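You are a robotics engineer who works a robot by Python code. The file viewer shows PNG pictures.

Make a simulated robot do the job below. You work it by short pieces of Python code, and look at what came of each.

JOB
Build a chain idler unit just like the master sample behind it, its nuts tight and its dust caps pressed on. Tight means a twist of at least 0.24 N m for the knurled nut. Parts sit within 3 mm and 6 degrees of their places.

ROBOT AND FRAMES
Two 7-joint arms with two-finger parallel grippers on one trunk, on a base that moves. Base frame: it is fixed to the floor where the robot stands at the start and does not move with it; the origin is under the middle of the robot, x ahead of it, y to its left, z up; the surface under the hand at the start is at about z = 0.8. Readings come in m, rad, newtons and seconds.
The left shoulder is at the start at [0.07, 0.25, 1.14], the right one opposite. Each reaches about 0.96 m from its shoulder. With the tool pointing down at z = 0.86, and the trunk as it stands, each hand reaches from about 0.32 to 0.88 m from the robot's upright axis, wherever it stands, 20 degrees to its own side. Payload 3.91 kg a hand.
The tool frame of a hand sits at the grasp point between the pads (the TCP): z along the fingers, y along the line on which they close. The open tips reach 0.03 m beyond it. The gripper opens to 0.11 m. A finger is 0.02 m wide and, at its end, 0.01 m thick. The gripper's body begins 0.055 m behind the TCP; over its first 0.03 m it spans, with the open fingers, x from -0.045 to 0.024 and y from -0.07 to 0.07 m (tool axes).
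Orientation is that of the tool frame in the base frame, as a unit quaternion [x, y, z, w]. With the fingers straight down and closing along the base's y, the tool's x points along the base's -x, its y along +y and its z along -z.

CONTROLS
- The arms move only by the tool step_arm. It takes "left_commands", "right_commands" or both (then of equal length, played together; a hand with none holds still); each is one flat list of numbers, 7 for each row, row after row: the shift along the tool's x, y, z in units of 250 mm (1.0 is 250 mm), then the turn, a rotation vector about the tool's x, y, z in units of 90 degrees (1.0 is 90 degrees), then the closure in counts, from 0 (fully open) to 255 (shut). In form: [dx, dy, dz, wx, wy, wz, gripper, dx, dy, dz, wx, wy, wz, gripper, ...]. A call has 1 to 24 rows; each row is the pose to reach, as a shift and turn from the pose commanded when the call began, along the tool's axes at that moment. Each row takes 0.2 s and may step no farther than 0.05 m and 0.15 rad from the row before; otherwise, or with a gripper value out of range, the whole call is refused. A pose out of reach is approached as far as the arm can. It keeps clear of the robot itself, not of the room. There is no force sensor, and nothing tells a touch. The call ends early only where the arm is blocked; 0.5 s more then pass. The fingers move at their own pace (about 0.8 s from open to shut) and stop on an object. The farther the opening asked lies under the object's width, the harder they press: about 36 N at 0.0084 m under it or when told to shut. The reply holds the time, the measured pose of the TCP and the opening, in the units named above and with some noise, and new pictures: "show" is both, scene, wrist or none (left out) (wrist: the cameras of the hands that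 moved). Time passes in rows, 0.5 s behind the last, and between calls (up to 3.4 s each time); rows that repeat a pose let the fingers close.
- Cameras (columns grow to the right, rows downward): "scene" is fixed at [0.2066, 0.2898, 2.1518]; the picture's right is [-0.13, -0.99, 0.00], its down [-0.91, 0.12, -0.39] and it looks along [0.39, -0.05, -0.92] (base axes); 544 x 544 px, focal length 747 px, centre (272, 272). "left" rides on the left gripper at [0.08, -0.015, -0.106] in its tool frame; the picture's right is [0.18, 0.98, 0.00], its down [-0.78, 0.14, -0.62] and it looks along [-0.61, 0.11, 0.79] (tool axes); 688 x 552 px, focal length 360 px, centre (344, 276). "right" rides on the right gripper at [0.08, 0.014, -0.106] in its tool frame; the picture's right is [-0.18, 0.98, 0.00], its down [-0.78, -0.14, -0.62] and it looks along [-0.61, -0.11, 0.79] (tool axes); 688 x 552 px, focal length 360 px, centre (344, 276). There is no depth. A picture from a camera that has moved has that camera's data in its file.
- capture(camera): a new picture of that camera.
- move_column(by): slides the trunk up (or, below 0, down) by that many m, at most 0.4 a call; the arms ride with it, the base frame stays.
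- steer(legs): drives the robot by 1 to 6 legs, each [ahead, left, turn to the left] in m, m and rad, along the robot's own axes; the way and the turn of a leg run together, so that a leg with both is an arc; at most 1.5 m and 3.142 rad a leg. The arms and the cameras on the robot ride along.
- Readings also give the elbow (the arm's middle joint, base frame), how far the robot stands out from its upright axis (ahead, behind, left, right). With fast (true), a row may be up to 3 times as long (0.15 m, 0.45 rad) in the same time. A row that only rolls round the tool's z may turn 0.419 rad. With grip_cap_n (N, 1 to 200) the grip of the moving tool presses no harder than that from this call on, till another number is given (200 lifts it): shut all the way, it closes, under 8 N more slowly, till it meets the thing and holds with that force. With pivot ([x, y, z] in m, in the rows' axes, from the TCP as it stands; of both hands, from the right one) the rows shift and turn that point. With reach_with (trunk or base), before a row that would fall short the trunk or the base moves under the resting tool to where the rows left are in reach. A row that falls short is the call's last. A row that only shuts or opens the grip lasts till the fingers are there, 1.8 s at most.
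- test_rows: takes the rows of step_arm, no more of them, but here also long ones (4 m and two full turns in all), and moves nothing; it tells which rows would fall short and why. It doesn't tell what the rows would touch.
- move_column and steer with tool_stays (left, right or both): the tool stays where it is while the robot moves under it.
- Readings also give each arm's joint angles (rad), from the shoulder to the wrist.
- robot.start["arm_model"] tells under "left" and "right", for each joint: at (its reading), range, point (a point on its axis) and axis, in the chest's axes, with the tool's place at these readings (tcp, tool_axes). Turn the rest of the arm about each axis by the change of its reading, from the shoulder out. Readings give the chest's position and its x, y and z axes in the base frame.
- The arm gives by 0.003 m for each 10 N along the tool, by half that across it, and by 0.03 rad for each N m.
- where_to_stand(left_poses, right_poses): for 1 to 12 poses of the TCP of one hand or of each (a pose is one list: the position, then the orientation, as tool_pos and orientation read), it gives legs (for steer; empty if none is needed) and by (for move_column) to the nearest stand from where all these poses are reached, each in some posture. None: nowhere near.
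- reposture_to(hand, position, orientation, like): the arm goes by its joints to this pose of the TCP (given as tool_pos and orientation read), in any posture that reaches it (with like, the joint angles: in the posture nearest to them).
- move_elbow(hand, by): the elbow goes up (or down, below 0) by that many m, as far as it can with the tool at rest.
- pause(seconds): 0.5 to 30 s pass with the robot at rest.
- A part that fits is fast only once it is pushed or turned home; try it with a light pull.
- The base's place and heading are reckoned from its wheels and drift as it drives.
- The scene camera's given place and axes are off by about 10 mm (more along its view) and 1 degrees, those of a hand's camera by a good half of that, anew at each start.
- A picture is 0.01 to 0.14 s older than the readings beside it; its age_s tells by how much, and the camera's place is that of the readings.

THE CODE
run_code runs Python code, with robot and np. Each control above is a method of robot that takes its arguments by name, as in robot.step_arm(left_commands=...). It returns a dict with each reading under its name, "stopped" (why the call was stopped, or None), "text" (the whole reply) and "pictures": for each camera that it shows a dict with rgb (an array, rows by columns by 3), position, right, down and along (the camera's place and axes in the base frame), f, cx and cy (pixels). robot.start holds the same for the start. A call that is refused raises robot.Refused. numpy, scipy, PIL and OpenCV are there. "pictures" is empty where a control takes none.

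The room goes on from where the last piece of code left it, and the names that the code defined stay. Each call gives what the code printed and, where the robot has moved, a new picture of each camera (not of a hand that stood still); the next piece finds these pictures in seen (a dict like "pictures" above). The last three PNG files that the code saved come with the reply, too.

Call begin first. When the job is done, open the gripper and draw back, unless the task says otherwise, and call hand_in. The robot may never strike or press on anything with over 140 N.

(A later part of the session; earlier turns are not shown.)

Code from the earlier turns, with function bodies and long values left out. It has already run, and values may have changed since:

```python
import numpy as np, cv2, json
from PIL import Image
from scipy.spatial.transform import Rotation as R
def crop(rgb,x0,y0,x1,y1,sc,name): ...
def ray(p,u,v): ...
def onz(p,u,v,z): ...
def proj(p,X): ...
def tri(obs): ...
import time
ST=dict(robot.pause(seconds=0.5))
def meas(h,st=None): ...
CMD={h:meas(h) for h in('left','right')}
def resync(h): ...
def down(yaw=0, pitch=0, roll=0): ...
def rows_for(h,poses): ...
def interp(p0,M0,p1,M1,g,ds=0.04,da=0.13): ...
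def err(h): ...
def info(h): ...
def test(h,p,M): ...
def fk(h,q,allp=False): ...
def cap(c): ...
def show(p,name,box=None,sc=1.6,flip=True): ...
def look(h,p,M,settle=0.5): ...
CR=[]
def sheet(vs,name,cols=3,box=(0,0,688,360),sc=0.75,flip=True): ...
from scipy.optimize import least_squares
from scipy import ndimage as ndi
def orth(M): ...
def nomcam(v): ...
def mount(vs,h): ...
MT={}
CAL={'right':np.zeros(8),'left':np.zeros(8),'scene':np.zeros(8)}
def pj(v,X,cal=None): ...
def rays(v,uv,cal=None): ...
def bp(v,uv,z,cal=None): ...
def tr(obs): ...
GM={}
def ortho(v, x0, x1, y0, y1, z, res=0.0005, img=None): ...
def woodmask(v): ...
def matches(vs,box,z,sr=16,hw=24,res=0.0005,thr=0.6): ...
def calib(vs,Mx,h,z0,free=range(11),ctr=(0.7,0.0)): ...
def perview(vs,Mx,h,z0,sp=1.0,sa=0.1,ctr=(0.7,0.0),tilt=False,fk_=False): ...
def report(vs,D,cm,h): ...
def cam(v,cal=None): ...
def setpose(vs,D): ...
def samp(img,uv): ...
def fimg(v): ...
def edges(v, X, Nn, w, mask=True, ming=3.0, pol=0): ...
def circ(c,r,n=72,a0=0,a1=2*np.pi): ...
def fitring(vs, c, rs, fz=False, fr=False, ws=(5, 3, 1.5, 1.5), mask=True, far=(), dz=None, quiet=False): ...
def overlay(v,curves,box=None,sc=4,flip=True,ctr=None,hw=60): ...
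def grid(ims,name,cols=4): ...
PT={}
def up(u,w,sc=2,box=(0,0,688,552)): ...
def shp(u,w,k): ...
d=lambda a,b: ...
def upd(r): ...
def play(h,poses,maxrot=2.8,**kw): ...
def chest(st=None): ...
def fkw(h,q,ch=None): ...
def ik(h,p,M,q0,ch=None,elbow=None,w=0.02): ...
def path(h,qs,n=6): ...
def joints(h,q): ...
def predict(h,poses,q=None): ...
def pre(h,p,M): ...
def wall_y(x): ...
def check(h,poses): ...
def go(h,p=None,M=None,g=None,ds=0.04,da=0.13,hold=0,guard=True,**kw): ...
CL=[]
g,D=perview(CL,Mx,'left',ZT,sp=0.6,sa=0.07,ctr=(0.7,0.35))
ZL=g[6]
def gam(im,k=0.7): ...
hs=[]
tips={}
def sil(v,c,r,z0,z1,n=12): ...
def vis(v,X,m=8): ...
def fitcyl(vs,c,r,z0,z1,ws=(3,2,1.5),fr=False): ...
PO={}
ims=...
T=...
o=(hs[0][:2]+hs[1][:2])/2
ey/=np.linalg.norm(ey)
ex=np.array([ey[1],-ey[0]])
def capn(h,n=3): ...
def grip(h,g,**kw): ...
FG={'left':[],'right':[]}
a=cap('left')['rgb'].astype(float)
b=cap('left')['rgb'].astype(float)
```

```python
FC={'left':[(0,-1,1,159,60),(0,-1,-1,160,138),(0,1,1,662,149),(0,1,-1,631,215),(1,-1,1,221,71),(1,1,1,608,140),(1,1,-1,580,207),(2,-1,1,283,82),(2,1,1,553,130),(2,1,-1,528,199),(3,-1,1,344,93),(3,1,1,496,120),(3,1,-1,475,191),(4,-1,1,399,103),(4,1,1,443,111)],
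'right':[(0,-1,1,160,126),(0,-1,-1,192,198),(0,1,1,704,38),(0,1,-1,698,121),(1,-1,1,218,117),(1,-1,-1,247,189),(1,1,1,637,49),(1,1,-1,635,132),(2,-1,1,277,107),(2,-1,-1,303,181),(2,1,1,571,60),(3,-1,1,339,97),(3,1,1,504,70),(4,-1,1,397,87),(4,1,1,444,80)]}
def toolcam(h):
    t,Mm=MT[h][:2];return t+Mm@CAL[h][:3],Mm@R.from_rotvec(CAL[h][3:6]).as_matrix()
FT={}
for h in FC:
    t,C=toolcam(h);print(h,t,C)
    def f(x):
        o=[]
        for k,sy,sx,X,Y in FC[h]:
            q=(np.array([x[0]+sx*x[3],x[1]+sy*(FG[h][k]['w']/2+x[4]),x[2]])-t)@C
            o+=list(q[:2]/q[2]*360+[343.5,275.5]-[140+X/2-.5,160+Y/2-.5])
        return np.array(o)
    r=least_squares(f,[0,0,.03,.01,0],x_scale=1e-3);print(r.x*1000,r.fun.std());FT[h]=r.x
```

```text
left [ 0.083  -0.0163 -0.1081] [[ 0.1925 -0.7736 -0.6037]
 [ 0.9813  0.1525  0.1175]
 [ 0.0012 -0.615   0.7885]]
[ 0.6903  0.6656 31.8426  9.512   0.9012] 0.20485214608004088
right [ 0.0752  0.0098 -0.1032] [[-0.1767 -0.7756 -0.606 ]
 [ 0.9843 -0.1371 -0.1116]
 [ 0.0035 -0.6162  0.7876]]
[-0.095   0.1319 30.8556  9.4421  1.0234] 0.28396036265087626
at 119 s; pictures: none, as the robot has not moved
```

```python
ZT=ZL;RES=0.0005;MB=(0.42,1.06,-0.30,0.62)
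xs=np.arange(MB[1],MB[0],-RES);ys=np.arange(MB[3],MB[2],-RES)
MAPN=np.zeros((len(xs),len(ys)),np.float32);MAPW=MAPN.copy()
XX,YY=np.meshgrid(xs,ys,indexing='ij');PW=np.stack([XX,YY,np.full_like(XX,ZT)],-1)
def hp_view(v):
    c,C,f,_=cam(v);n=C.T@np.array([0,0,1.])
    q=(PW-c)@C;zz=np.maximum(q[...,2],1e-3);uv=(q[...,:2]/zz[...,None]*f+[343.5,275.5]).astype(np.float32);uv[q[...,2]<0.02]=-100
    o=cv2.remap(v['rgb'],uv[...,0],uv[...,1],cv2.INTER_CUBIC);mf=cv2.remap(woodmask(v),uv[...,0],uv[...,1],cv2.INTER_NEAREST).astype(np.float32)
    gl=np.log(o.astype(np.float32).sum(-1)+10)
    hp=(cv2.GaussianBlur(gl,(0,0),1.2)-cv2.GaussianBlur(gl*mf,(0,0),4)/(cv2.GaussianBlur(mf,(0,0),4)+1e-3))
    mf=cv2.erode(mf,np.ones((3,3),np.uint8));hp=np.clip(hp,-0.06,0.06)*mf
    px=zz**3/(f*f*max(c[2]-ZT,0.01))   # table area per pixel
    return hp,mf,px
def addmap(v):
    hp,mf,px=hp_view(v);w=(mf/(px/0.5e-6+0.5)**2).astype(np.float32);MAPN[...]+=hp*w;MAPW[...]+=w
for v in CL: addmap(v)
def locate(v,sr=8,sp=1.5,sa=0.07,quiet=False,off=None,srs=None,add=False):
    v.pop('pose',None);c0,C0,f,_=cam(v);c0=c0+(RO[v['h']] if off is None else off);v['pose']=(c0,C0);x=np.zeros(6)
    Mp=MAPN/(MAPW+1e-6);hw=20;Wv=ndi.uniform_filter((MAPW>0.05).astype(np.float32),2*hw+1)
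    for sr in srs or (sr,3):
        hp,mf,px=hp_view(v);ok=(ndi.uniform_filter(mf,2*hw+1)>0.85)&(Wv>0.9)&(px<3e-6);X=[];U=[]
        for a in range(hw+sr,len(xs)-hw-sr-1,20):
            for b in range(hw+sr,len(ys)-hw-sr-1,20):
                if not ok[a,b]: continue
                c=cv2.matchTemplate(Mp[a-hw-sr:a+hw+sr+1,b-hw-sr:b+hw+sr+1],hp[a-hw:a+hw+1,b-hw:b+hw+1],cv2.TM_CCOEFF_NORMED)
                y,x_=np.unravel_index(c.argmax(),c.shape)
                if c[y,x_]<0.5 or min(y,x_)==0 or max(y,x_)==2*sr: continue
                H=np.array([[c[y+1,x_]+c[y-1,x_]-2*c[y,x_],(c[y+1,x_+1]+c[y-1,x_-1]-c[y+1,x_-1]-c[y-1,x_+1])/4],[0,c[y,x_+1]+c[y,x_-1]-2*c[y,x_]]]);H[1,0]=H[0,1]
                if np.linalg.eigvalsh(H).max()>-0.004: continue
                d=-np.linalg.solve(H,[(c[y+1,x_]-c[y-1,x_])/2,(c[y,x_+1]-c[y,x_-1])/2])
                if np.abs(d).max()>1.5: continue
                X.append(PW[a,b]-np.array([y-sr+d[0],x_-sr+d[1],0])*RES);U.append(pj(v,PW[a,b]))
        if len(X)<6:
            print('locate: too few',len(X));v['nloc']=0;return v
        X=np.array(X);U=np.array(U)
        def f_(x):
            q=(X-c0-x[:3])@(R.from_rotvec(x[3:]).as_matrix()@C0);e=((q[:,:2]/q[:,2:]*f+[343.5,275.5])-U).ravel()/0.4
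            return np.r_[np.sign(e)*np.sqrt(np.log1p(e*e)),x[:3]*1000/sp,np.degrees(x[3:])/sa]
        x=x.copy();x[:2]+=np.median(X-bp(v,U,ZT),0)[:2]
        r=least_squares(f_,x,x_scale=1e-3);x=r.x;v['pose']=(c0+x[:3],R.from_rotvec(x[3:]).as_matrix()@C0)
    e=np.sqrt(np.expm1(r.fun[:-6]**2))*0.4;v['nloc']=len(X);v['dloc']=x
    if not quiet: print('loc n',len(X),'px',np.median(e).round(2),'d mm',(x[:3]*1000).round(2),'deg',np.degrees(x[3:]).round(2))
    if add and len(X)>25 and np.median(e)<0.3: addmap(v)
    return v
RO={'left':np.zeros(3),'right':np.zeros(3)}
t0=time.time();v=locate(FG['left'][0]);print(time.time()-t0)
for k in (5,3,2,4,6,10,0,1,7,8,9):
    locate(CR[k],srs=(20,5,3),sp=5,sa=0.3,add=True)
Mp=MAPN/(MAPW+1e-6);Image.fromarray(np.clip(128+Mp*3000,0,255).astype(np.uint8)).resize((1380,960)).save('a.png')
```

```text
loc n 355 px 0.05 d mm [-2.22 -0.38 -0.11] deg [ 0.05 -0.02  0.04]
1.230015516281128
loc n 260 px 0.08 d mm [ 0.61 -0.69 -1.86] deg [0.08 0.   0.2 ]
loc n 352 px 0.12 d mm [-0.36  0.2  -2.34] deg [-0.04  0.08  0.19]
loc n 323 px 0.07 d mm [-0.93  0.85 -2.08] deg [0.02 0.04 0.15]
loc n 264 px 0.08 d mm [-0.44  0.09 -1.46] deg [0.03 0.08 0.2 ]
loc n 334 px 0.06 d mm [-0.45 -0.94 -1.26] deg [ 0.03 -0.05  0.27]
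loc n 394 px 0.06 d mm [-0.29  0.14 -2.11] deg [0.07 0.03 0.16]
loc n 636 px 0.06 d mm [-0.47  0.49 -1.2 ] deg [0.05 0.02 0.12]
loc n 541 px 0.05 d mm [ 1.    0.36 -1.28] deg [0.02 0.05 0.1 ]
loc n 577 px 0.06 d mm [-0.26  0.16 -1.27] deg [0.03 0.01 0.14]
loc n 529 px 0.05 d mm [-0.87  0.41 -0.64] deg [0.13 0.03 0.16]
loc n 582 px 0.07 d mm [ 0.18  0.05 -2.45] deg [ 0.01 -0.02  0.19]
at 119 s; pictures: a.png
```

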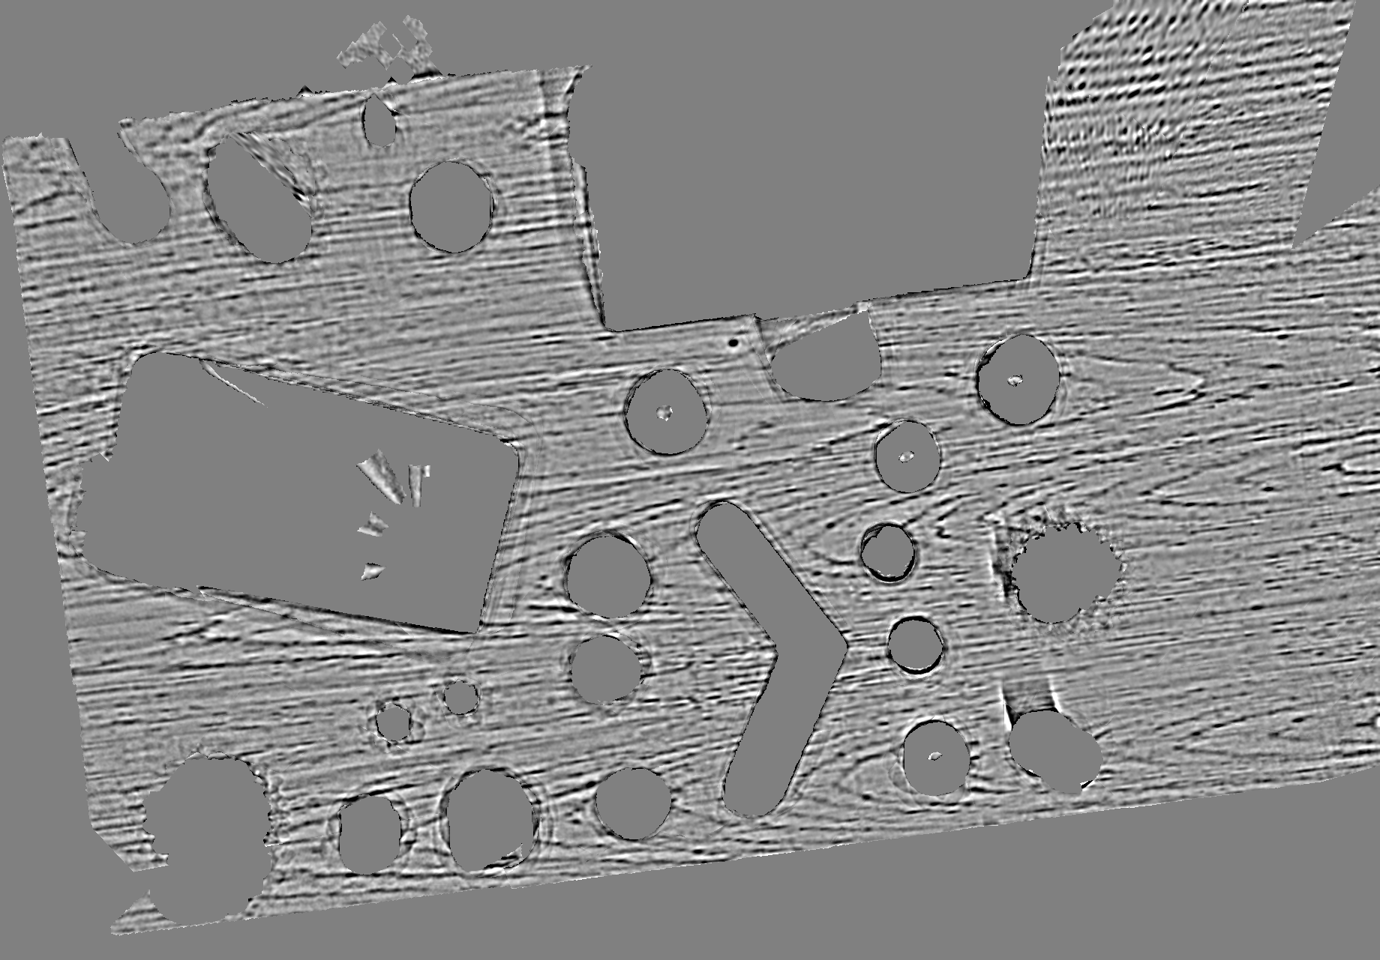

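```python
ALL=CL+CR+[FG['left'][0]]
KIND={'w':dict(h=.010,rs=(.0237,.0103),far=(1,-1),r=.024),'blue':dict(h=.0103,rs=(.0178,.0103),far=(1,-1),r=.018),'nut':dict(h=.0118,rs=(.0154,.0057),far=(1,-1),r=.016),
'bush':dict(h=.0526,rs=(.0141,.0102),far=(0,0),r=.02),'spr':dict(h=.047,rs=(.023,.0162),far=(0,0),r=.034),'red':dict(h=.012,rs=(.025,.0103),far=(1,-1),r=.025),'cap':dict(h=.012,rs=(.007,),far=(1,),r=.007)}
init=dict(w1=(.919,.318),w2=(.782,.175),w3=(.802,-.058),blue1=(.7525,.014),blue2=(.557,-.0046),blue3=(.612,.216),nut1=(.6885,.026),nut2=(.6267,.008),nut3=(.505,.373),bush1=(.921,.531),bush2=(.564,-.076),bush3=(.523,.198),spr1=(.914,.437),spr2=(.6655,-.0824),spr3=(.508,.464),red1=(.674,.214),red2=(.513,.293),cap1=(.972,.366),cap2=(.579,.357),cap3=(.595,.313))
kind=lambda n:KIND[n[:-1]]
ims=[];PART={}
for n,c in init.items():
    K=kind(n);c=np.array([*c,ZT+K['h']]);vs=[v for v in ALL if vis(v,c,12)];vs.sort(key=lambda v:np.linalg.norm(cam(v)[0]-c)/abs((cam(v)[0]-c)[2]/np.linalg.norm(cam(v)[0]-c))**2);vs=vs[:5]
    x=fitring(vs,c,K['rs'],fz=True,fr=True,ws=(10,6,4),far=K['far'],quiet=True)
    print(n,len(vs),end=' ');x=fitring(vs,x[:3],K['rs'],fz=len(vs)<2,far=K['far'],ws=(3,2,1.5));PART[n]=x[:3]
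    ims+=[gam(overlay(v,[circ(x[:3],r,24)[0] for r in x[3:]],ctr=x[:3],sc=1.8,hw=55)) for v in (vs*2)[:2]]
grid(ims,'a.png',8)
```

```text
w1 5 c [0.9175 0.3187 0.8071] h mm 9.82 dia mm [47.62 20.22] n 398 med px 0.08
w2 5 c [0.7825 0.1754 0.8068] h mm 9.48 dia mm [47.65 20.44] n 321 med px 0.08
w3 5 c [ 0.8024 -0.0574  0.8069] h mm 9.63 dia mm [47.46 20.67] n 368 med px 0.07
blue1 5 c [0.7524 0.0146 0.8081] h mm 10.77 dia mm [35.75 20.77] n 393 med px 0.15
blue2 1 c [ 0.5561 -0.004   0.8076] h mm 10.3 dia mm [34.74 21.67] n 78 med px 0.12
blue3 5 c [0.6134 0.2154 0.8076] h mm 10.35 dia mm [35.81 20.36] n 347 med px 0.11
nut1 5 c [0.6884 0.0268 0.8087] h mm 11.4 dia mm [30.92 11.57] n 366 med px 0.11
nut2 5 c [0.6263 0.0082 0.8091] h mm 11.75 dia mm [30.88 11.47] n 393 med px 0.18
nut3 1 c [0.5062 0.3716 0.8091] h mm 11.8 dia mm [30.51 10.83] n 78 med px 0.08
bush1 5 c [0.9224 0.5304 0.8503] h mm 53.0 dia mm [19.47 19.47] n 662 med px 0.09
bush2 3 c [ 0.5637 -0.0757  0.8502] h mm 52.9 dia mm [28.14 20.37] n 317 med px 0.09
bush3 3 c [0.5242 0.1972 0.8503] h mm 53.04 dia mm [28.05 20.15] n 377 med px 0.07
spr1 5 c [0.9081 0.436  0.8447] h mm 47.38 dia mm [45.96 31.68] n 715 med px 0.28
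spr2 5 c [ 0.6654 -0.0823  0.8448] h mm 47.48 dia mm [45.85 32.97] n 671 med px 0.35
spr3 2 c [0.5122 0.4631 0.8449] h mm 47.59 dia mm [46.18 32.16] n 267 med px 0.32
red1 5 c [0.6745 0.2135 0.8127] h mm 15.4 dia mm [47.51 20.43] n 392 med px 0.18
red2 2 c [0.5152 0.2935 0.8129] h mm 15.58 dia mm [47.54 19.93] n 128 med px 0.09
cap1 5 c [0.9734 0.3665 0.8102] h mm 12.91 dia mm [13.] n 195 med px 0.14
cap2 4 c [0.5764 0.3573 0.81  ] h mm 12.69 dia mm [14.48] n 158 med px 0.24
cap3 5 c [0.594  0.3129 0.81  ] h mm 12.74 dia mm [14.48] n 199 med px 0.21
at 119 s; pictures: a.png
```

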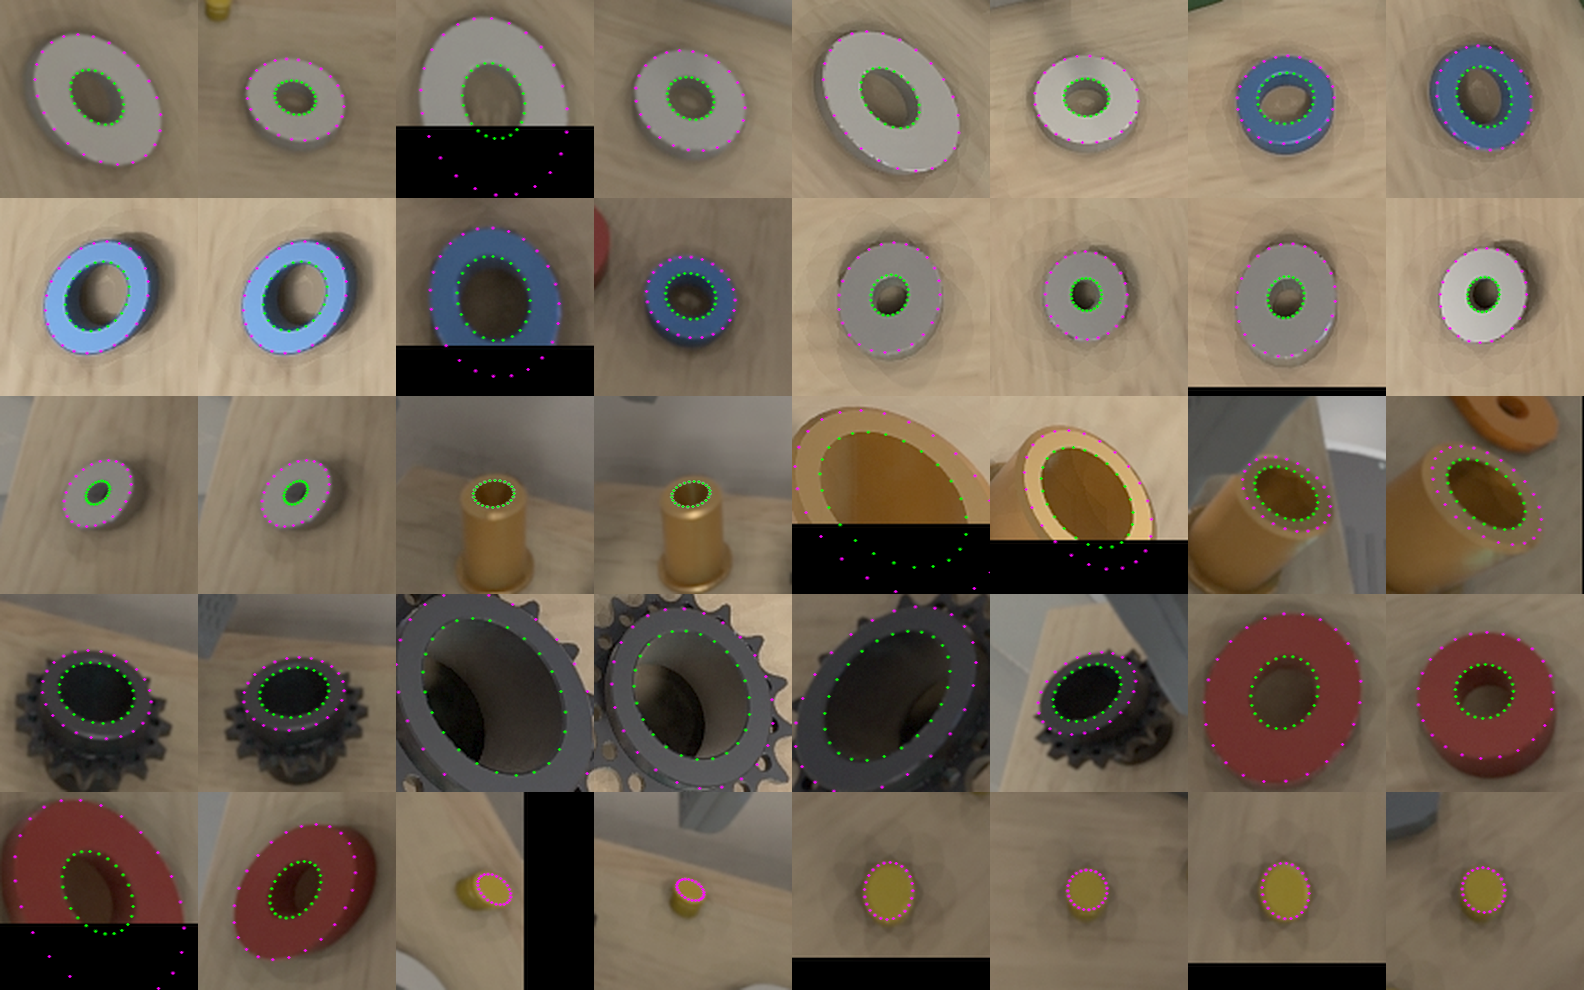

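```python
ZP=0.8092
PL=np.array([o[0],o[1],np.arctan2(ex[1],ex[0])])+np.r_[ey*(-0.00014),0];PL0=PL.copy();print(PL0,np.degrees(PL0[2]))
LAY=dict(L=(-.077,.085),M=(-.027,0),R=(-.077,-.085),p1=(-.099,.018),p2=(-.099,-.018),h1=(0,.112),h2=(0,-.112))
def rot2(a): return np.array([[np.cos(a),-np.sin(a),0],[np.sin(a),np.cos(a),0],[0,0,1]])
def onplate(k,z=0,pl=None):
    pl=PL if pl is None else pl;xy=LAY[k] if isinstance(k,str) else k
    return rot2(pl[2])@np.array([xy[0],xy[1],0])+[pl[0],pl[1],ZP+z]
def line(a,b,n):
    a=np.array(a,float);b=np.array(b,float);t=(b-a)/np.linalg.norm(b-a);X=a+np.linspace(0,1,n)[:,None]*(b-a)
    return X,(np.tile([t[1],-t[0],0],(n,1)),np.tile(t,(n,1)))
EDG=np.array([0.013,-0.117,0.125,-0.125])
def plate_curves(e=None,rings='LMR',pins=True):
    e=EDG if e is None else e;m=0.014
    cs=[(line((e[0],e[3]+m,0),(e[0],e[2]-m,0),60),1),(line((e[1],e[2]-m,0),(e[1],e[3]+m,0),60),1),(line((e[0]-m,e[2],0),(e[1]+m,e[2],0),30),1),(line((e[1]+m,e[3],0),(e[0]-m,e[3],0),30),1)]
    cs+=[(circ([*LAY[k],0],.00505,24),0) for k in('h1','h2')]
    cs+=[(circ([*LAY[k],.0715],.01007,36),-1) for k in rings]
    if pins: cs+=[(circ([*LAY[k],.0304],.004,16),0) for k in('p1','p2')]
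    return cs
def fitmodel(vs,curves,x0,ws=(6,3,1.5,1.5),free=(0,1,2),quiet=False,mask=True,prior=None):
    # x: x,y,yaw,z ; curves in the local frame, with side rule
    x=np.array(x0,float);free=list(free);T=lambda X,x:X@rot2(x[2]).T+[x[0],x[1],x[3]]
    for w in ws:
        O=[]
        for v in vs:
            c,C,_,_=cam(v)
            for j,((X,Nn),side) in enumerate(curves):
                Xw=T(X,x);Nw=(Nn[0]@rot2(x[2]).T,Nn[1]@rot2(x[2]).T)
                fr=((Xw-c)@C)[:,2]>0.03
                if fr.sum()<3: continue
                X=X[fr];Xw=Xw[fr];Nw=(Nw[0][fr],Nw[1][fr])
                E,n,ok=edges(v,Xw,Nw,w,v.get('mask',mask))
                if side:
                    d=Xw-c;d/=np.linalg.norm(d,axis=1,keepdims=True);ok&=(d*Nw[0]).sum(1)*side>-0.02
                if ok.sum()>2:O.append((v,j,X[ok],E[ok],n[ok]))
        def f(y):
            z=x.copy();z[free]=y;return np.concatenate([((pj(v,T(X,z))-E)*n).sum(1) for v,j,X,E,n in O]+[(y-np.array(x0)[free])*(10 if prior is None else np.array(prior))])
        r=least_squares(f,x[free],loss='cauchy',f_scale=max(0.3,w/5),x_scale=1e-3);x[free]=r.x
    if not quiet:
        per={}
        for v,j,X,E,n in O: per.setdefault(j,[]).extend(((pj(v,T(X,x))-E)*n).sum(1))
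        print('fit',x[:2].round(5),round(np.degrees(x[2]),2),round(x[3],5),'moved mm',((x-x0)[:2]*1000).round(2),'deg',np.degrees(x[2]-x0[2]).round(2),'px',np.median(abs(r.fun)).round(2),{j:(len(a),float(np.median(a).round(1))) for j,a in sorted(per.items())})
    return x
for j in range(4):
    cs=[plate_curves()[j]];fr=[0] if j<2 else [1]
    vs=CL[:8];x=fitmodel(vs,cs,np.r_[PL0,ZP],ws=(10,5,2,1.5),free=fr,prior=[0.01])
    nrm=rot2(PL0[2])[:2,0 if j<2 else 1];EDG[j]+=(x[:2]-PL0[:2])@nrm
print(EDG)
fitmodel(CL[:8],plate_curves(),np.r_[PL0,ZP])
h2=fitring(CL[8:12],bp(CL[9],shp(217,917,9),ZP),[0.005],fz=True);h1=fitring(CL[12:14]+[FG['left'][0]],bp(CL[13],(476,41),ZP),[0.005],fz=True)
d_=h1[:2]-h2[:2];PL=np.r_[(h1[:2]+h2[:2])/2,np.arctan2(-d_[0],d_[1])]
PL=fitmodel(CL[8:]+[FG['left'][0]],plate_curves(),np.r_[PL,ZP])[:3]
print('plate centre shift mm',(onplate((-.052,0))-onplate((-.052,0),pl=PL0))*1000,np.degrees(PL[2]-PL0[2]))
for k in 'LMR':print(k,onplate(k))
def plateov(v,sc=2,box=(0,0,688,360),**kw): return gam(overlay(v,[X@rot2(PL[2]).T+[PL[0],PL[1],ZP] for (X,_),_ in plate_curves(**kw)],box=box,sc=sc))
grid([plateov(CL[9]),plateov(CL[11])],'a.png',1)
```

```text
[ 0.7733  0.4061 -0.2506] -14.359613175927837
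fit [0.7783 0.4061] -14.36 0.8092 moved mm [4.98 0.  ] deg 0.0 px 0.23 {0: (399, 0.1)}
fit [0.7659 0.4061] -14.36 0.8092 moved mm [-7.42  0.  ] deg 0.0 px 0.36 {0: (92, -0.1)}
fit [0.7733 0.4112] -14.36 0.8092 moved mm [0.   5.13] deg 0.0 px 0.31 {0: (112, 0.1)}
fit [0.7733 0.401 ] -14.36 0.8092 moved mm [ 0.   -5.04] deg 0.0 px 0.27 {0: (166, -0.0)}
[ 0.0178 -0.1242  0.13   -0.1299]
fit [0.7734 0.4061] -14.32 0.8092 moved mm [0.02 0.05] deg 0.04 px 0.19 {0: (396, 0.0), 1: (91, -0.0), 2: (111, 0.0), 3: (165, -0.0), 4: (148, 0.1), 5: (144, -0.1), 6: (64, -0.0), 7: (123, -0.1), 8: (118, -0.0), 9: (112, 0.0), 10: (112, -0.0)}
c [0.7623 0.2844 0.8092] h mm 11.91 dia mm [10.26] n 266 med px 0.15
c [0.7982 0.5054 0.8092] h mm 11.91 dia mm [10.58] n 216 med px 0.08
fit [0.7803 0.395 ] -9.25 0.8092 moved mm [0.02 0.03] deg -0.03 px 0.24 {0: (217, 0.0), 1: (50, -0.7), 2: (58, 0.0), 3: (30, -0.2), 4: (118, -0.2), 5: (89, -0.1), 6: (14, -0.1), 7: (39, 0.1), 8: (71, -0.0), 9: (32, -0.0), 10: (27, -0.4)}
plate centre shift mm [  5.9677 -15.6738   0.    ] 5.114260637956096
L [0.7179 0.4912 0.8092]
M [0.7536 0.3993 0.8092]
R [0.6906 0.3234 0.8092]
at 119 s; pictures: a.png
```

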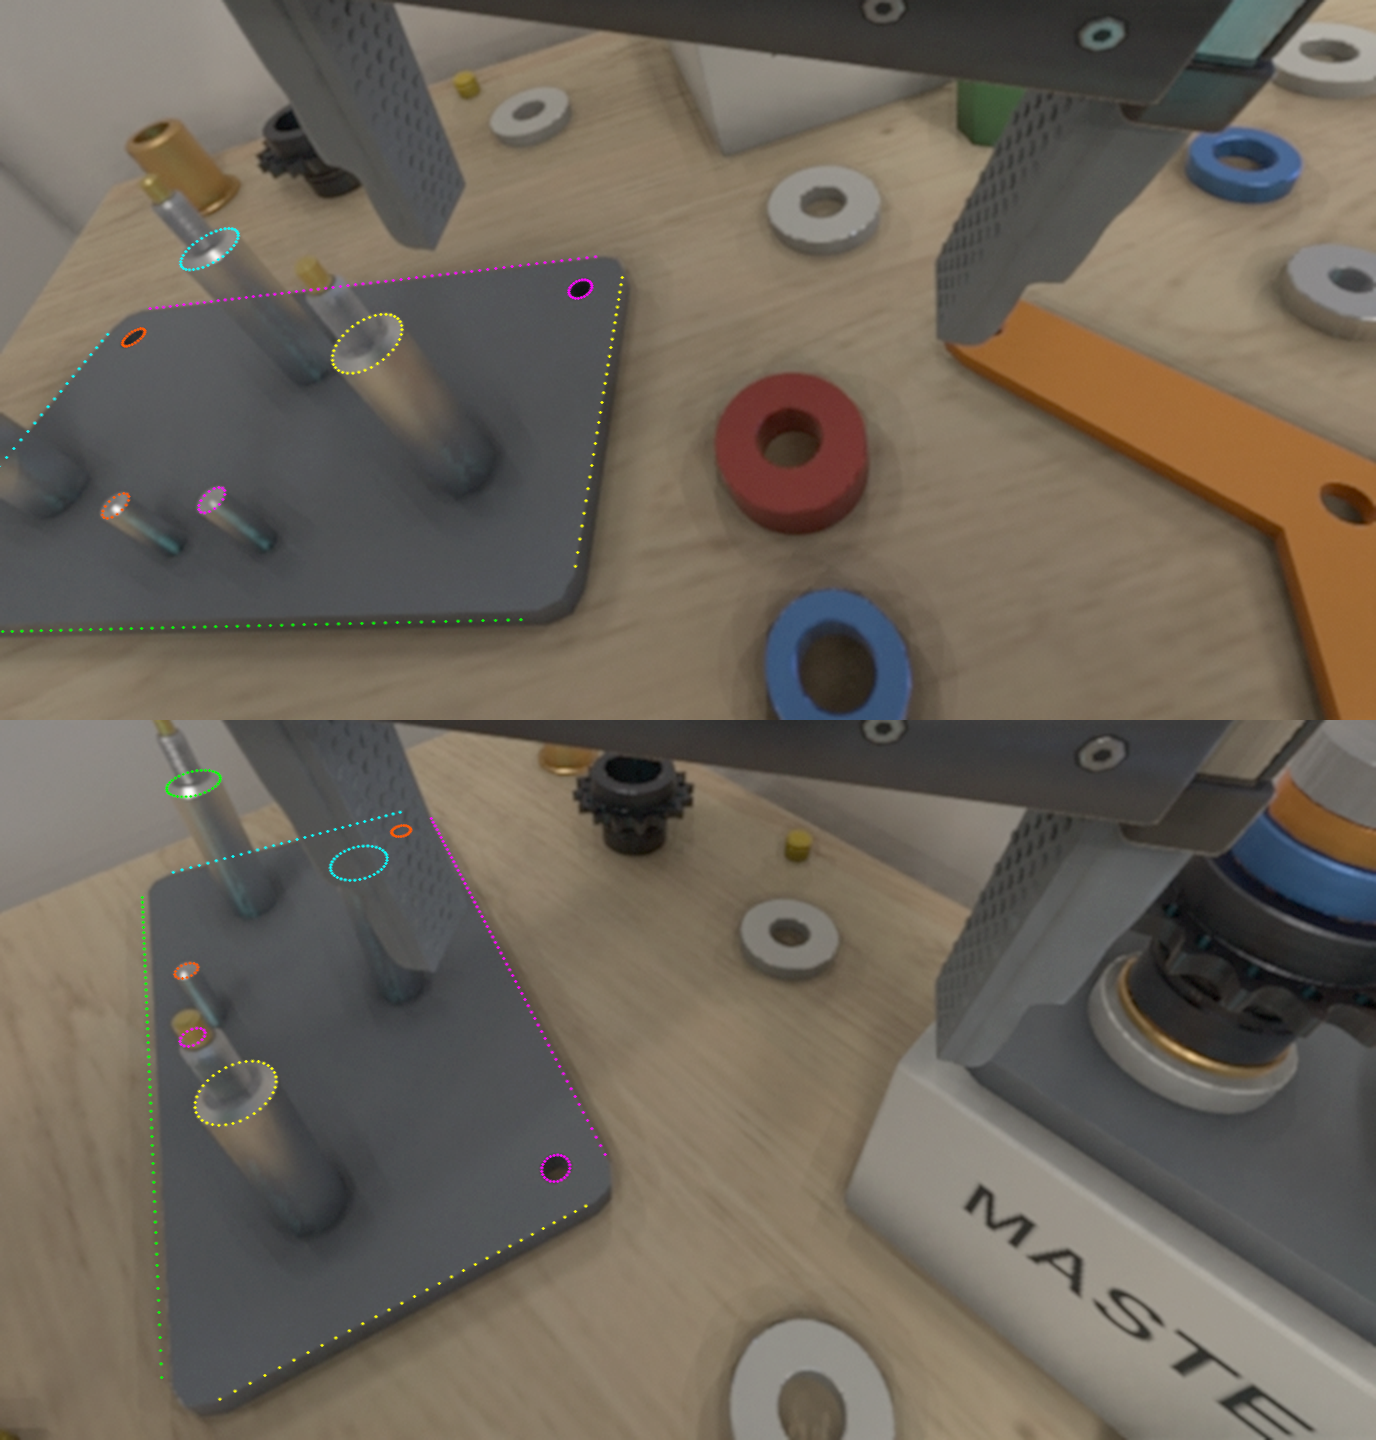

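```python
TC={}
for h in('left','right'):
    t,C=toolcam(h);TC[h]=(t-np.array([FT[h][0],FT[h][1],FT[h][2]-0.030]),C)
def toolpose(v):
    c,C,_,_=cam(v);t,Ct=TC[v['h']];M=C@Ct.T;return c-M@t,M
def g_of(w): return float(np.clip((0.1101-w)/0.000434,0,255))
def w_of(g): return max(0,0.1101-g*0.000434)
def boxpts(x,y,z,d=0.008):
    a=[np.linspace(l,h_,max(2,int(np.ceil((h_-l)/d))+1)) for l,h_ in(x,y,z)];G=np.stack(np.meshgrid(*a,indexing='ij'),-1)
    m=np.ones(G.shape[:3],bool);m[1:-1,1:-1,1:-1]=False;return G[m]
BODY=np.vstack([boxpts((-.045,.024),(-.072,.072),(-.085,-.055)),boxpts((-.05,.036),(-.082,.082),(-.15,-.085),.012),boxpts((.07,.11),(-.036,.036),(-.14,-.092),.012),boxpts((-.055,.055),(-.055,.055),(-.25,-.15),.02)])
def handpts(w):
    f=np.vstack([boxpts((-.0102,.0102),(w/2,w/2+.0115),(.008,.030),.005),boxpts((-.0105,.0105),(w/2,w/2+.018),(-.055,.008),.007)])
    return np.vstack([f,f*[1,-1,1]]),BODY
def fmask(h,w):
    t,C=TC[h];m=np.ones((552,688),np.uint8)
    for sg in(1,-1):
        for b in (((-.0105,.0105),(w/2-.0003,w/2+.012),(.006,.0305)),((-.0105,.0105),(w/2-.0003,w/2+.019),(-.05,.009)),((-.015,.015),(w/2,w/2+.03),(-.06,-.038))):
            q=(boxpts(*b,1)*[1,sg,1]-t)@C;u=q[:,:2]/q[:,2:]*360+[343.5,275.5];cv2.fillConvexPoly(m,cv2.convexHull(u.round().astype(np.int32)),0)
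    poly={'left':[(0,350),(45,305),(105,302),(612,360),(688,470),(688,552),(0,552)],'right':[(0,470),(50,375),(85,360),(640,294),(688,290),(688,552),(0,552)]}[h]
    cv2.fillPoly(m,[np.array(poly)],0);return cv2.erode(m,np.ones((5,5),np.uint8))
_wm=woodmask
def woodmask(v):
    hsv=cv2.cvtColor(cv2.GaussianBlur(v['rgb'],(0,0),1),cv2.COLOR_RGB2HSV)
    m=((hsv[...,0]>=10)&(hsv[...,0]<=22)&(hsv[...,1]>55)&(hsv[...,1]<140)&(hsv[...,2]>50)).astype(np.uint8)*v.get('mask',GM[v['h']])
    m[:3]=0;m[-3:]=0;m[:,:3]=0;m[:,-3:]=0
    return cv2.erode(m,np.ones((7,7),np.uint8))
LINK={k:fitring([v for v in ALL if vis(v,PT[k][:3]-[0,0,.002],12)],PT[k][:3]-[0,0,.002],[.0056])[:3] for k in('lA','lB','lC')}
GUI={k:fitring([v for v in CR if vis(v,PT[k][:3]-[0,0,.002],12)],PT[k][:3]-[0,0,.002],[.0043])[:3] for k in('gA','gB')}
ONTAB=set(PART)|{'link','guide'};STACK={k:[] for k in 'LMR'};EXTRA={}
def obstacles():
    O={}
    for n in ONTAB:
        if n in PART: O[n]=('c',*PART[n][:2],kind(n)['r'],0,PART[n][2])
    if 'link' in ONTAB:
        for i,t in enumerate(np.linspace(0,1,8)):
            for k in('lA','lC'): O['link'+k+str(i)]=('c',*(LINK['lB']*(1-t)+LINK[k]*t)[:2],.018,0,ZT+.008)
    if 'guide' in ONTAB:
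        c=(GUI['gA']+GUI['gB'])/2;d=GUI['gA']-GUI['gB'];O['guide']=('b',c[0],c[1],np.arctan2(-d[0],d[1]),-.018,.011,-.029,.029,0,ZT+.056)
    O['plate']=('b',*PL,EDG[1],EDG[0],EDG[3],EDG[2],0,ZP)
    for k in 'LMR':
        c=onplate(k);O['post'+k]=('c',c[0],c[1],.01,0,ZP+.074);O['post'+k+'t']=('c',c[0],c[1],.005,0,ZP+.105)
        for n,r_,z0,z1 in STACK[k]: O['st'+k+n]=('c',c[0],c[1],r_,ZP+z0,ZP+z1)
    for k in('p1','p2'): c=onplate(k);O[k]=('c',c[0],c[1],.004,0,ZP+.033)
    for n,(a,b,c,d,z0,z1) in EXTRA.items(): O[n]=('b',*PL,a,b,c,d,ZP+z0,ZP+z1)
    O['plinth']=('b',.853,.074,np.radians(7.9),-.002,.165,-.143,.143,0,.889);O['mplate']=('b',.853,.074,np.radians(7.9),.006,.16,-.132,.132,0,.901)
    O['mguide']=('b',.853,.074,np.radians(7.9),.02,.05,-.03,.03,0,.958)
    for i,c in enumerate(((.9032,.165),(.9644,.0875),(.9252,-.0032))): O['ms%d'%i]=('c',*c,.034,0,.965);O['mt%d'%i]=('c',*c,.019,0,1.01)
    O['mlink']=('b',.853,.074,np.radians(7.9),.05,.13,-.085,.085,.97,.985)
    O['table']=('b',.7,.1,np.radians(7.1),-.23,.35,-1.5,.49,.74,ZT)
    return O
def sdf(ob,X):
    if ob[0]=='c':
        a=np.hypot(X[:,0]-ob[1],X[:,1]-ob[2])-ob[3];b=np.maximum(ob[4]-X[:,2],X[:,2]-ob[5]);q=np.c_[a,b]
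    else:
        Y=(X-[ob[1],ob[2],0])@rot2(ob[3]);q=np.maximum(np.array(ob[4::2])-Y,Y-np.array(ob[5::2]))
    return np.linalg.norm(np.maximum(q,0),axis=1)+np.minimum(q.max(1),0)
HELD={'left':None,'right':None}
def clearance(h,p,M,w,skip=(),held=True,O=None):
    F,B=handpts(w);sets=[('f',F),('b',B)]
    if held and HELD[h] is not None: sets.append(('h',HELD[h]['pts']))
    out=[];O=O or obstacles()
    for nm,Pt in sets:
        X=Pt@M.T+p;lo=X[:,2].min()
        for n,ob in O.items():
            if lo>ob[-1]+0.04 or any(n.startswith(s_) or (nm+':'+n).startswith(s_) for s_ in skip): continue
            out.append((float(sdf(ob,X).min().round(4)),nm+':'+n))
    return sorted(out)[:3] or [(0.04,'free')]
OFF={h:(np.zeros(3),np.eye(3)) for h in('left','right')}
def cur(h): return CMD[h][0]+OFF[h][0],OFF[h][1]@CMD[h][1]
def mv(h,p=None,M=None,g=None,margin=0.008,skip=(),ds=0.04,da=0.13,hold=0,dry=False,**kw):
    p0,M0=cur(h);p=p0 if p is None else np.array(p,float);M=M0 if M is None else M
    w=ST[h+'_grip_width'] if (g is None or HELD[h] is not None) else max(ST[h+'_grip_width'],w_of(g));O=obstacles()
    cl=min(clearance(h,a,b,w,skip,O=O)[0] for a,b,_ in interp(p0,M0,p,M,0,0.008,0.06))
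    if dry: print(cl);return
    if cl[0]<margin: raise RuntimeError('clearance '+str(cl))
    return go(h,p-OFF[h][0],OFF[h][1].T@M,g,ds,da,hold,**kw)
RYAW=[0.0]
def see(h,settle=0.5,add=False,quiet=True,n=2,**kw):
    if settle: upd(robot.pause(seconds=settle))
    v=capn(h,n);v['w']=ST[h+'_grip_width'];v['mask']=fmask(h,v['w'])
    if RYAW[0]:
        for k in('right','down','along'): v[k]=rot2(RYAW[0])@np.array(v[k])
    locate(v,add=add,quiet=quiet,**kw);p,M=toolpose(v);v['tp']=(p,M)
    if v['nloc']>=6: OFF[h]=(p-CMD[h][0],M@CMD[h][1].T)
    if v['nloc']<20 or np.abs(v['dloc'][:3]).max()>0.004: print('see: n',v['nloc'],v.get('dloc'))
    return v
def ang(Ma,Mb): return np.degrees(R.from_matrix(Ma@Mb.T).as_rotvec())
def bestyaw(n,ztip,w,yaws=range(-90,91,15),h='left'):
    for y in yaws: print(y,clearance(h,np.r_[PART[n][:2],ztip+.03],down(y),w,skip=('table',n)))
v=see('left',quiet=False);print(OFF['left'][0]*1000,ang(OFF['left'][1],np.eye(3)))
bestyaw('w2',ZT+.003,.066,range(-30,61,15))
Image.fromarray((v['rgb']*(0.5+0.5*v['mask'][...,None])).astype(np.uint8)).save('a.png')
```

```text
c [0.7048 0.1363 0.805 ] h mm 7.7 dia mm [11.11] n 844 med px 0.17
c [0.6269 0.0757 0.8052] h mm 7.88 dia mm [11.36] n 487 med px 0.11
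c [0.5362 0.1142 0.8051] h mm 7.82 dia mm [11.14] n 216 med px 0.13
c [0.8132 0.0862 0.853 ] h mm 55.73 dia mm [8.58] n 347 med px 0.09
c [0.8168 0.0503 0.8531] h mm 55.83 dia mm [8.61] n 432 med px 0.11
loc n 351 px 0.05 d mm [ 0.22  0.78 -0.  ] deg [-0.01 -0.04  0.06]
[-1.7652  2.0372 -1.5348] [-0.1995 -0.0021 -0.0788]
-30 [(-0.0053, 'b:mplate'), (-0.0037, 'b:plinth'), (0.0143, 'f:plinth')]
-15 [(-0.0037, 'b:plinth'), (0.0049, 'b:mplate'), (0.0264, 'f:plinth')]
0 [(0.0039, 'b:plinth'), (0.0134, 'b:mplate'), (0.0291, 'f:guide')]
15 [(0.0003, 'b:plinth'), (0.0083, 'b:mplate'), (0.0169, 'b:mguide')]
30 [(-0.0069, 'b:mplate'), (-0.0037, 'b:plinth'), (0.0153, 'b:ms0')]
45 [(-0.0157, 'b:mplate'), (-0.004, 'b:ms0'), (-0.0037, 'b:plinth')]
60 [(-0.0157, 'b:mplate'), (-0.0062, 'b:ms0'), (-0.0037, 'b:plinth')]
at 119 s; pictures: scene, a.png
```

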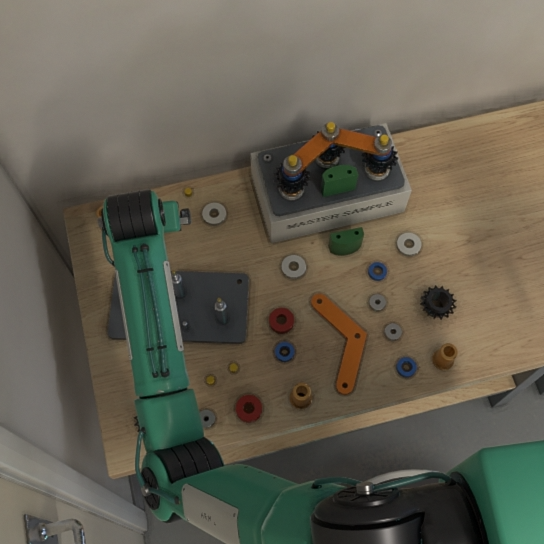

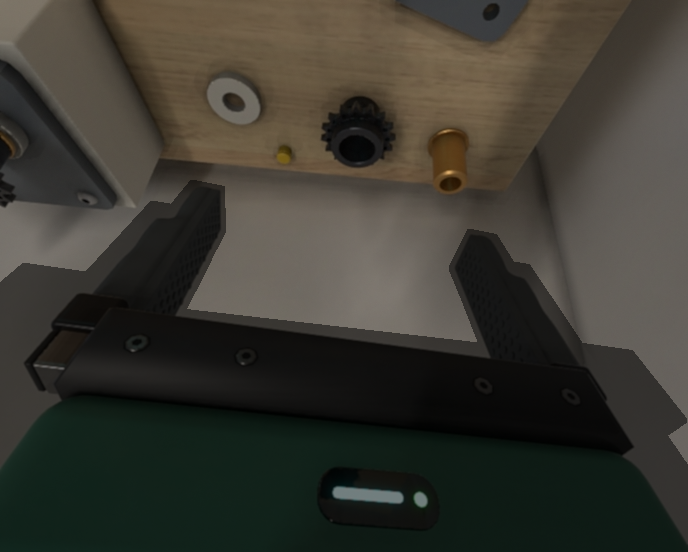

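```python
x=np.array([.853,.074,np.radians(7.9),ZT]);vs=[CR[i] for i in(0,1,2,3,4,7,8,9)]+[CL[i] for i in (9,10,11)]
ims=[]
for v in (CL[10],CL[11],CR[9],CR[4]):
    cs=[line((0,-.14,0),(0,.14,0),40)[0],line((0,-.14,.09),(0,.14,.09),40)[0],line((0,.14,0),(0,.14,.09),10)[0],line((0,-.14,0),(0,-.14,.09),10)[0],line((0,.14,.09),(.16,.14,.09),20)[0],line((.009,-.13,.102),(.009,.13,.102),30)[0]]
    ims.append(gam(overlay(v,[X@rot2(x[2]).T+[x[0],x[1],ZT] for X in cs],box=(0,0,688,400),sc=1.3)))
grid(ims,'a.png',2)
```

```text
at 119 s; pictures: a.png
```

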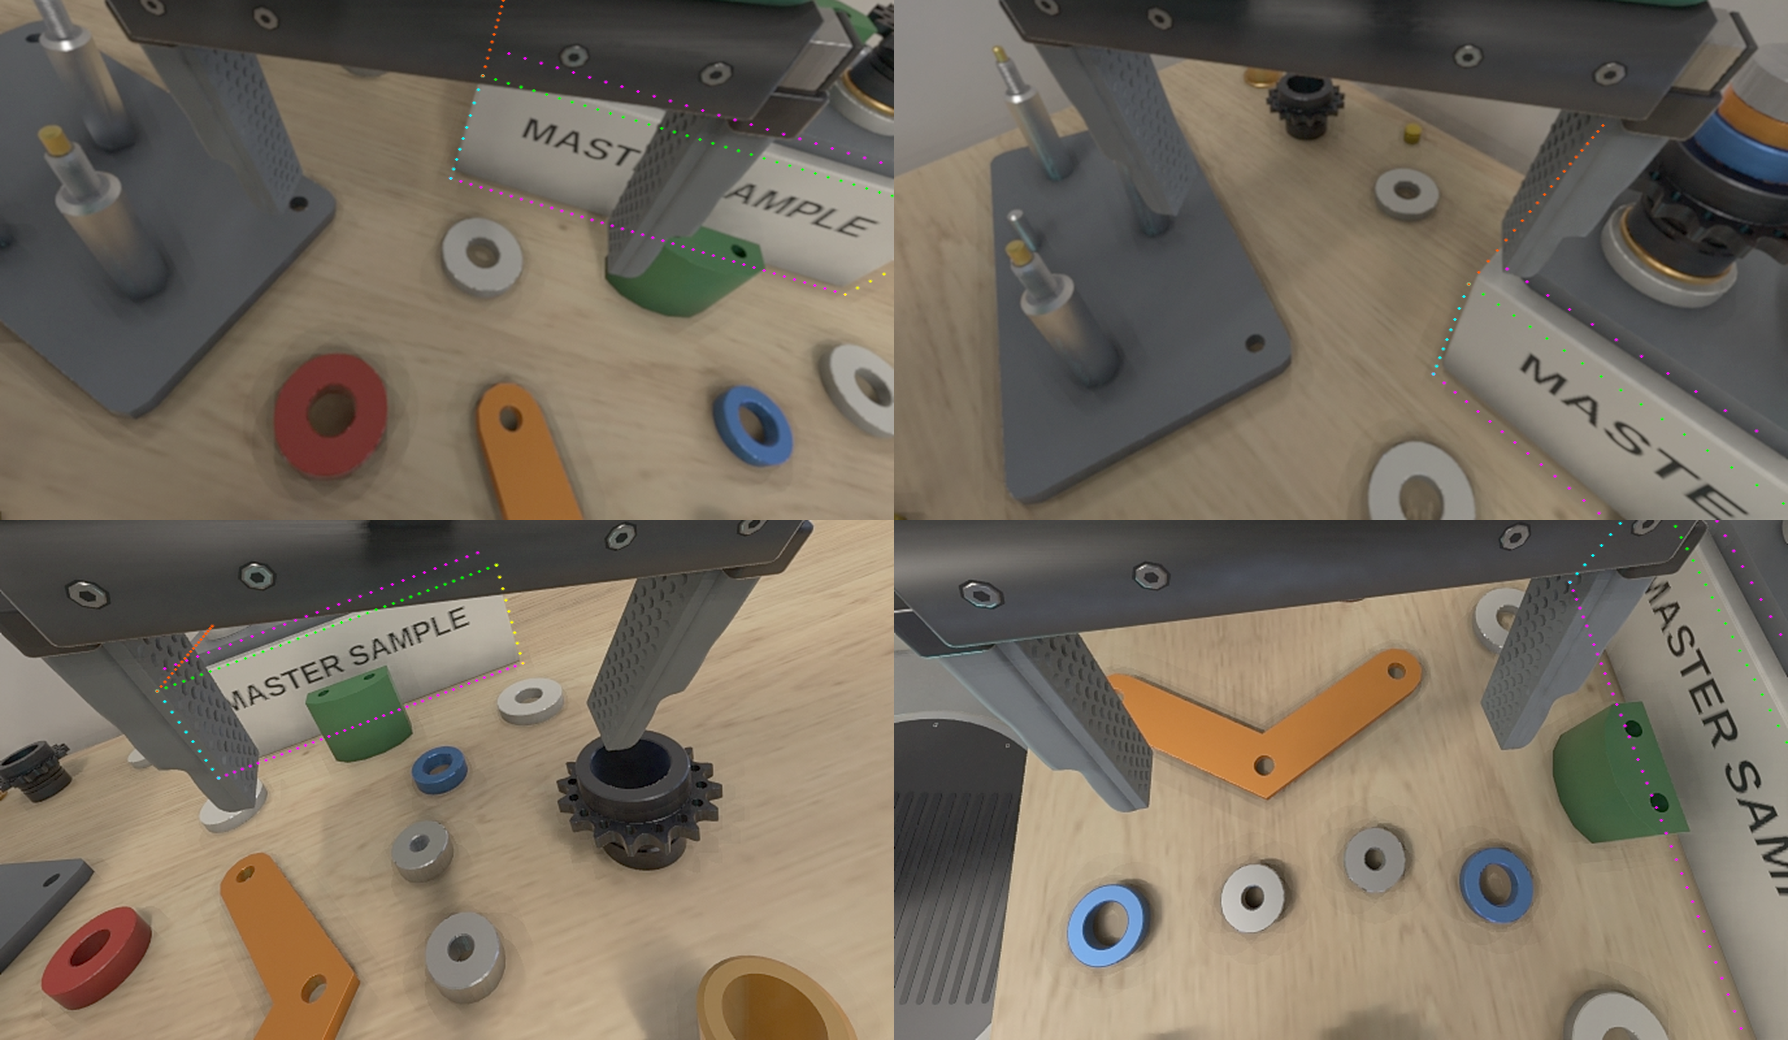

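```python
H='left'
def fitpart(v,n,ws=(4,2,1.5),quiet=False):
    K=kind(n);cs=[(circ([0,0,0],r,72),s_) for r,s_ in zip(K['rs'],K['far'])]
    x=fitmodel([v],cs,[*PART[n][:2],0,PART[n][2]],ws=ws,free=(0,1),quiet=quiet);return np.array([x[0],x[1],x[3]])
def ringov(v,c,rs,hw=110,sc=3): return gam(overlay(v,[circ(c,r,48)[0] for r in rs],ctr=c,hw=hw,sc=sc))
def servo(h,p,M,tol=0.0004,n=4,skip=(),margin=0.002,ztol=None,**kw):
    for i in range(n):
        mv(h,p,M,skip=skip,margin=margin,**kw);v=see(h);e=v['tp'][0]-p;a=ang(v['tp'][1],M)
        if np.linalg.norm(e[:2])<tol and abs(e[2])<(ztol or 1.5*tol) and np.abs(a).max()<0.25: break
    print('servo',i+1,'err mm',(e*1000).round(2),'deg',a.round(2));return v
n='w2';M=down(7.5);c=PART[n]
mv(H,[0.76,0.25,1.02],down(5,5),g=g_of(.066))
mv(H,[c[0]-.01,c[1],0.93],M)
v=servo(H,np.array([c[0]-.002,c[1],ZT+.03+.03]),M,tol=.001,margin=.006,ds=.02);c=PART[n]=fitpart(v,n);info(H)
grid([ringov(v,c,kind(n)['rs'])],'a.png')
```

```text
servo 3 err mm [ 0.36 -0.07 -0.42] deg [-0.25  0.1   0.09]
fit [0.7826 0.1755] 0.0 0.80677 moved mm [0.06 0.02] deg 0.0 px 0.1 {0: (43, -0.1), 1: (34, -0.0)}
left pos [0.7817 0.1746 0.8583] err mm [ 0.9 -0.2 -0.9] deg [0.   0.1  0.05] w 0.0667 q [0.463, 0.152, -0.295, 1.175, 0.267, -1.585, 0.339] elb [0.4125, 0.2466, 1.0645] chest [0.1555, -0.0603, 1.4104]
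at 126 s; pictures: scene, left, a.png
```

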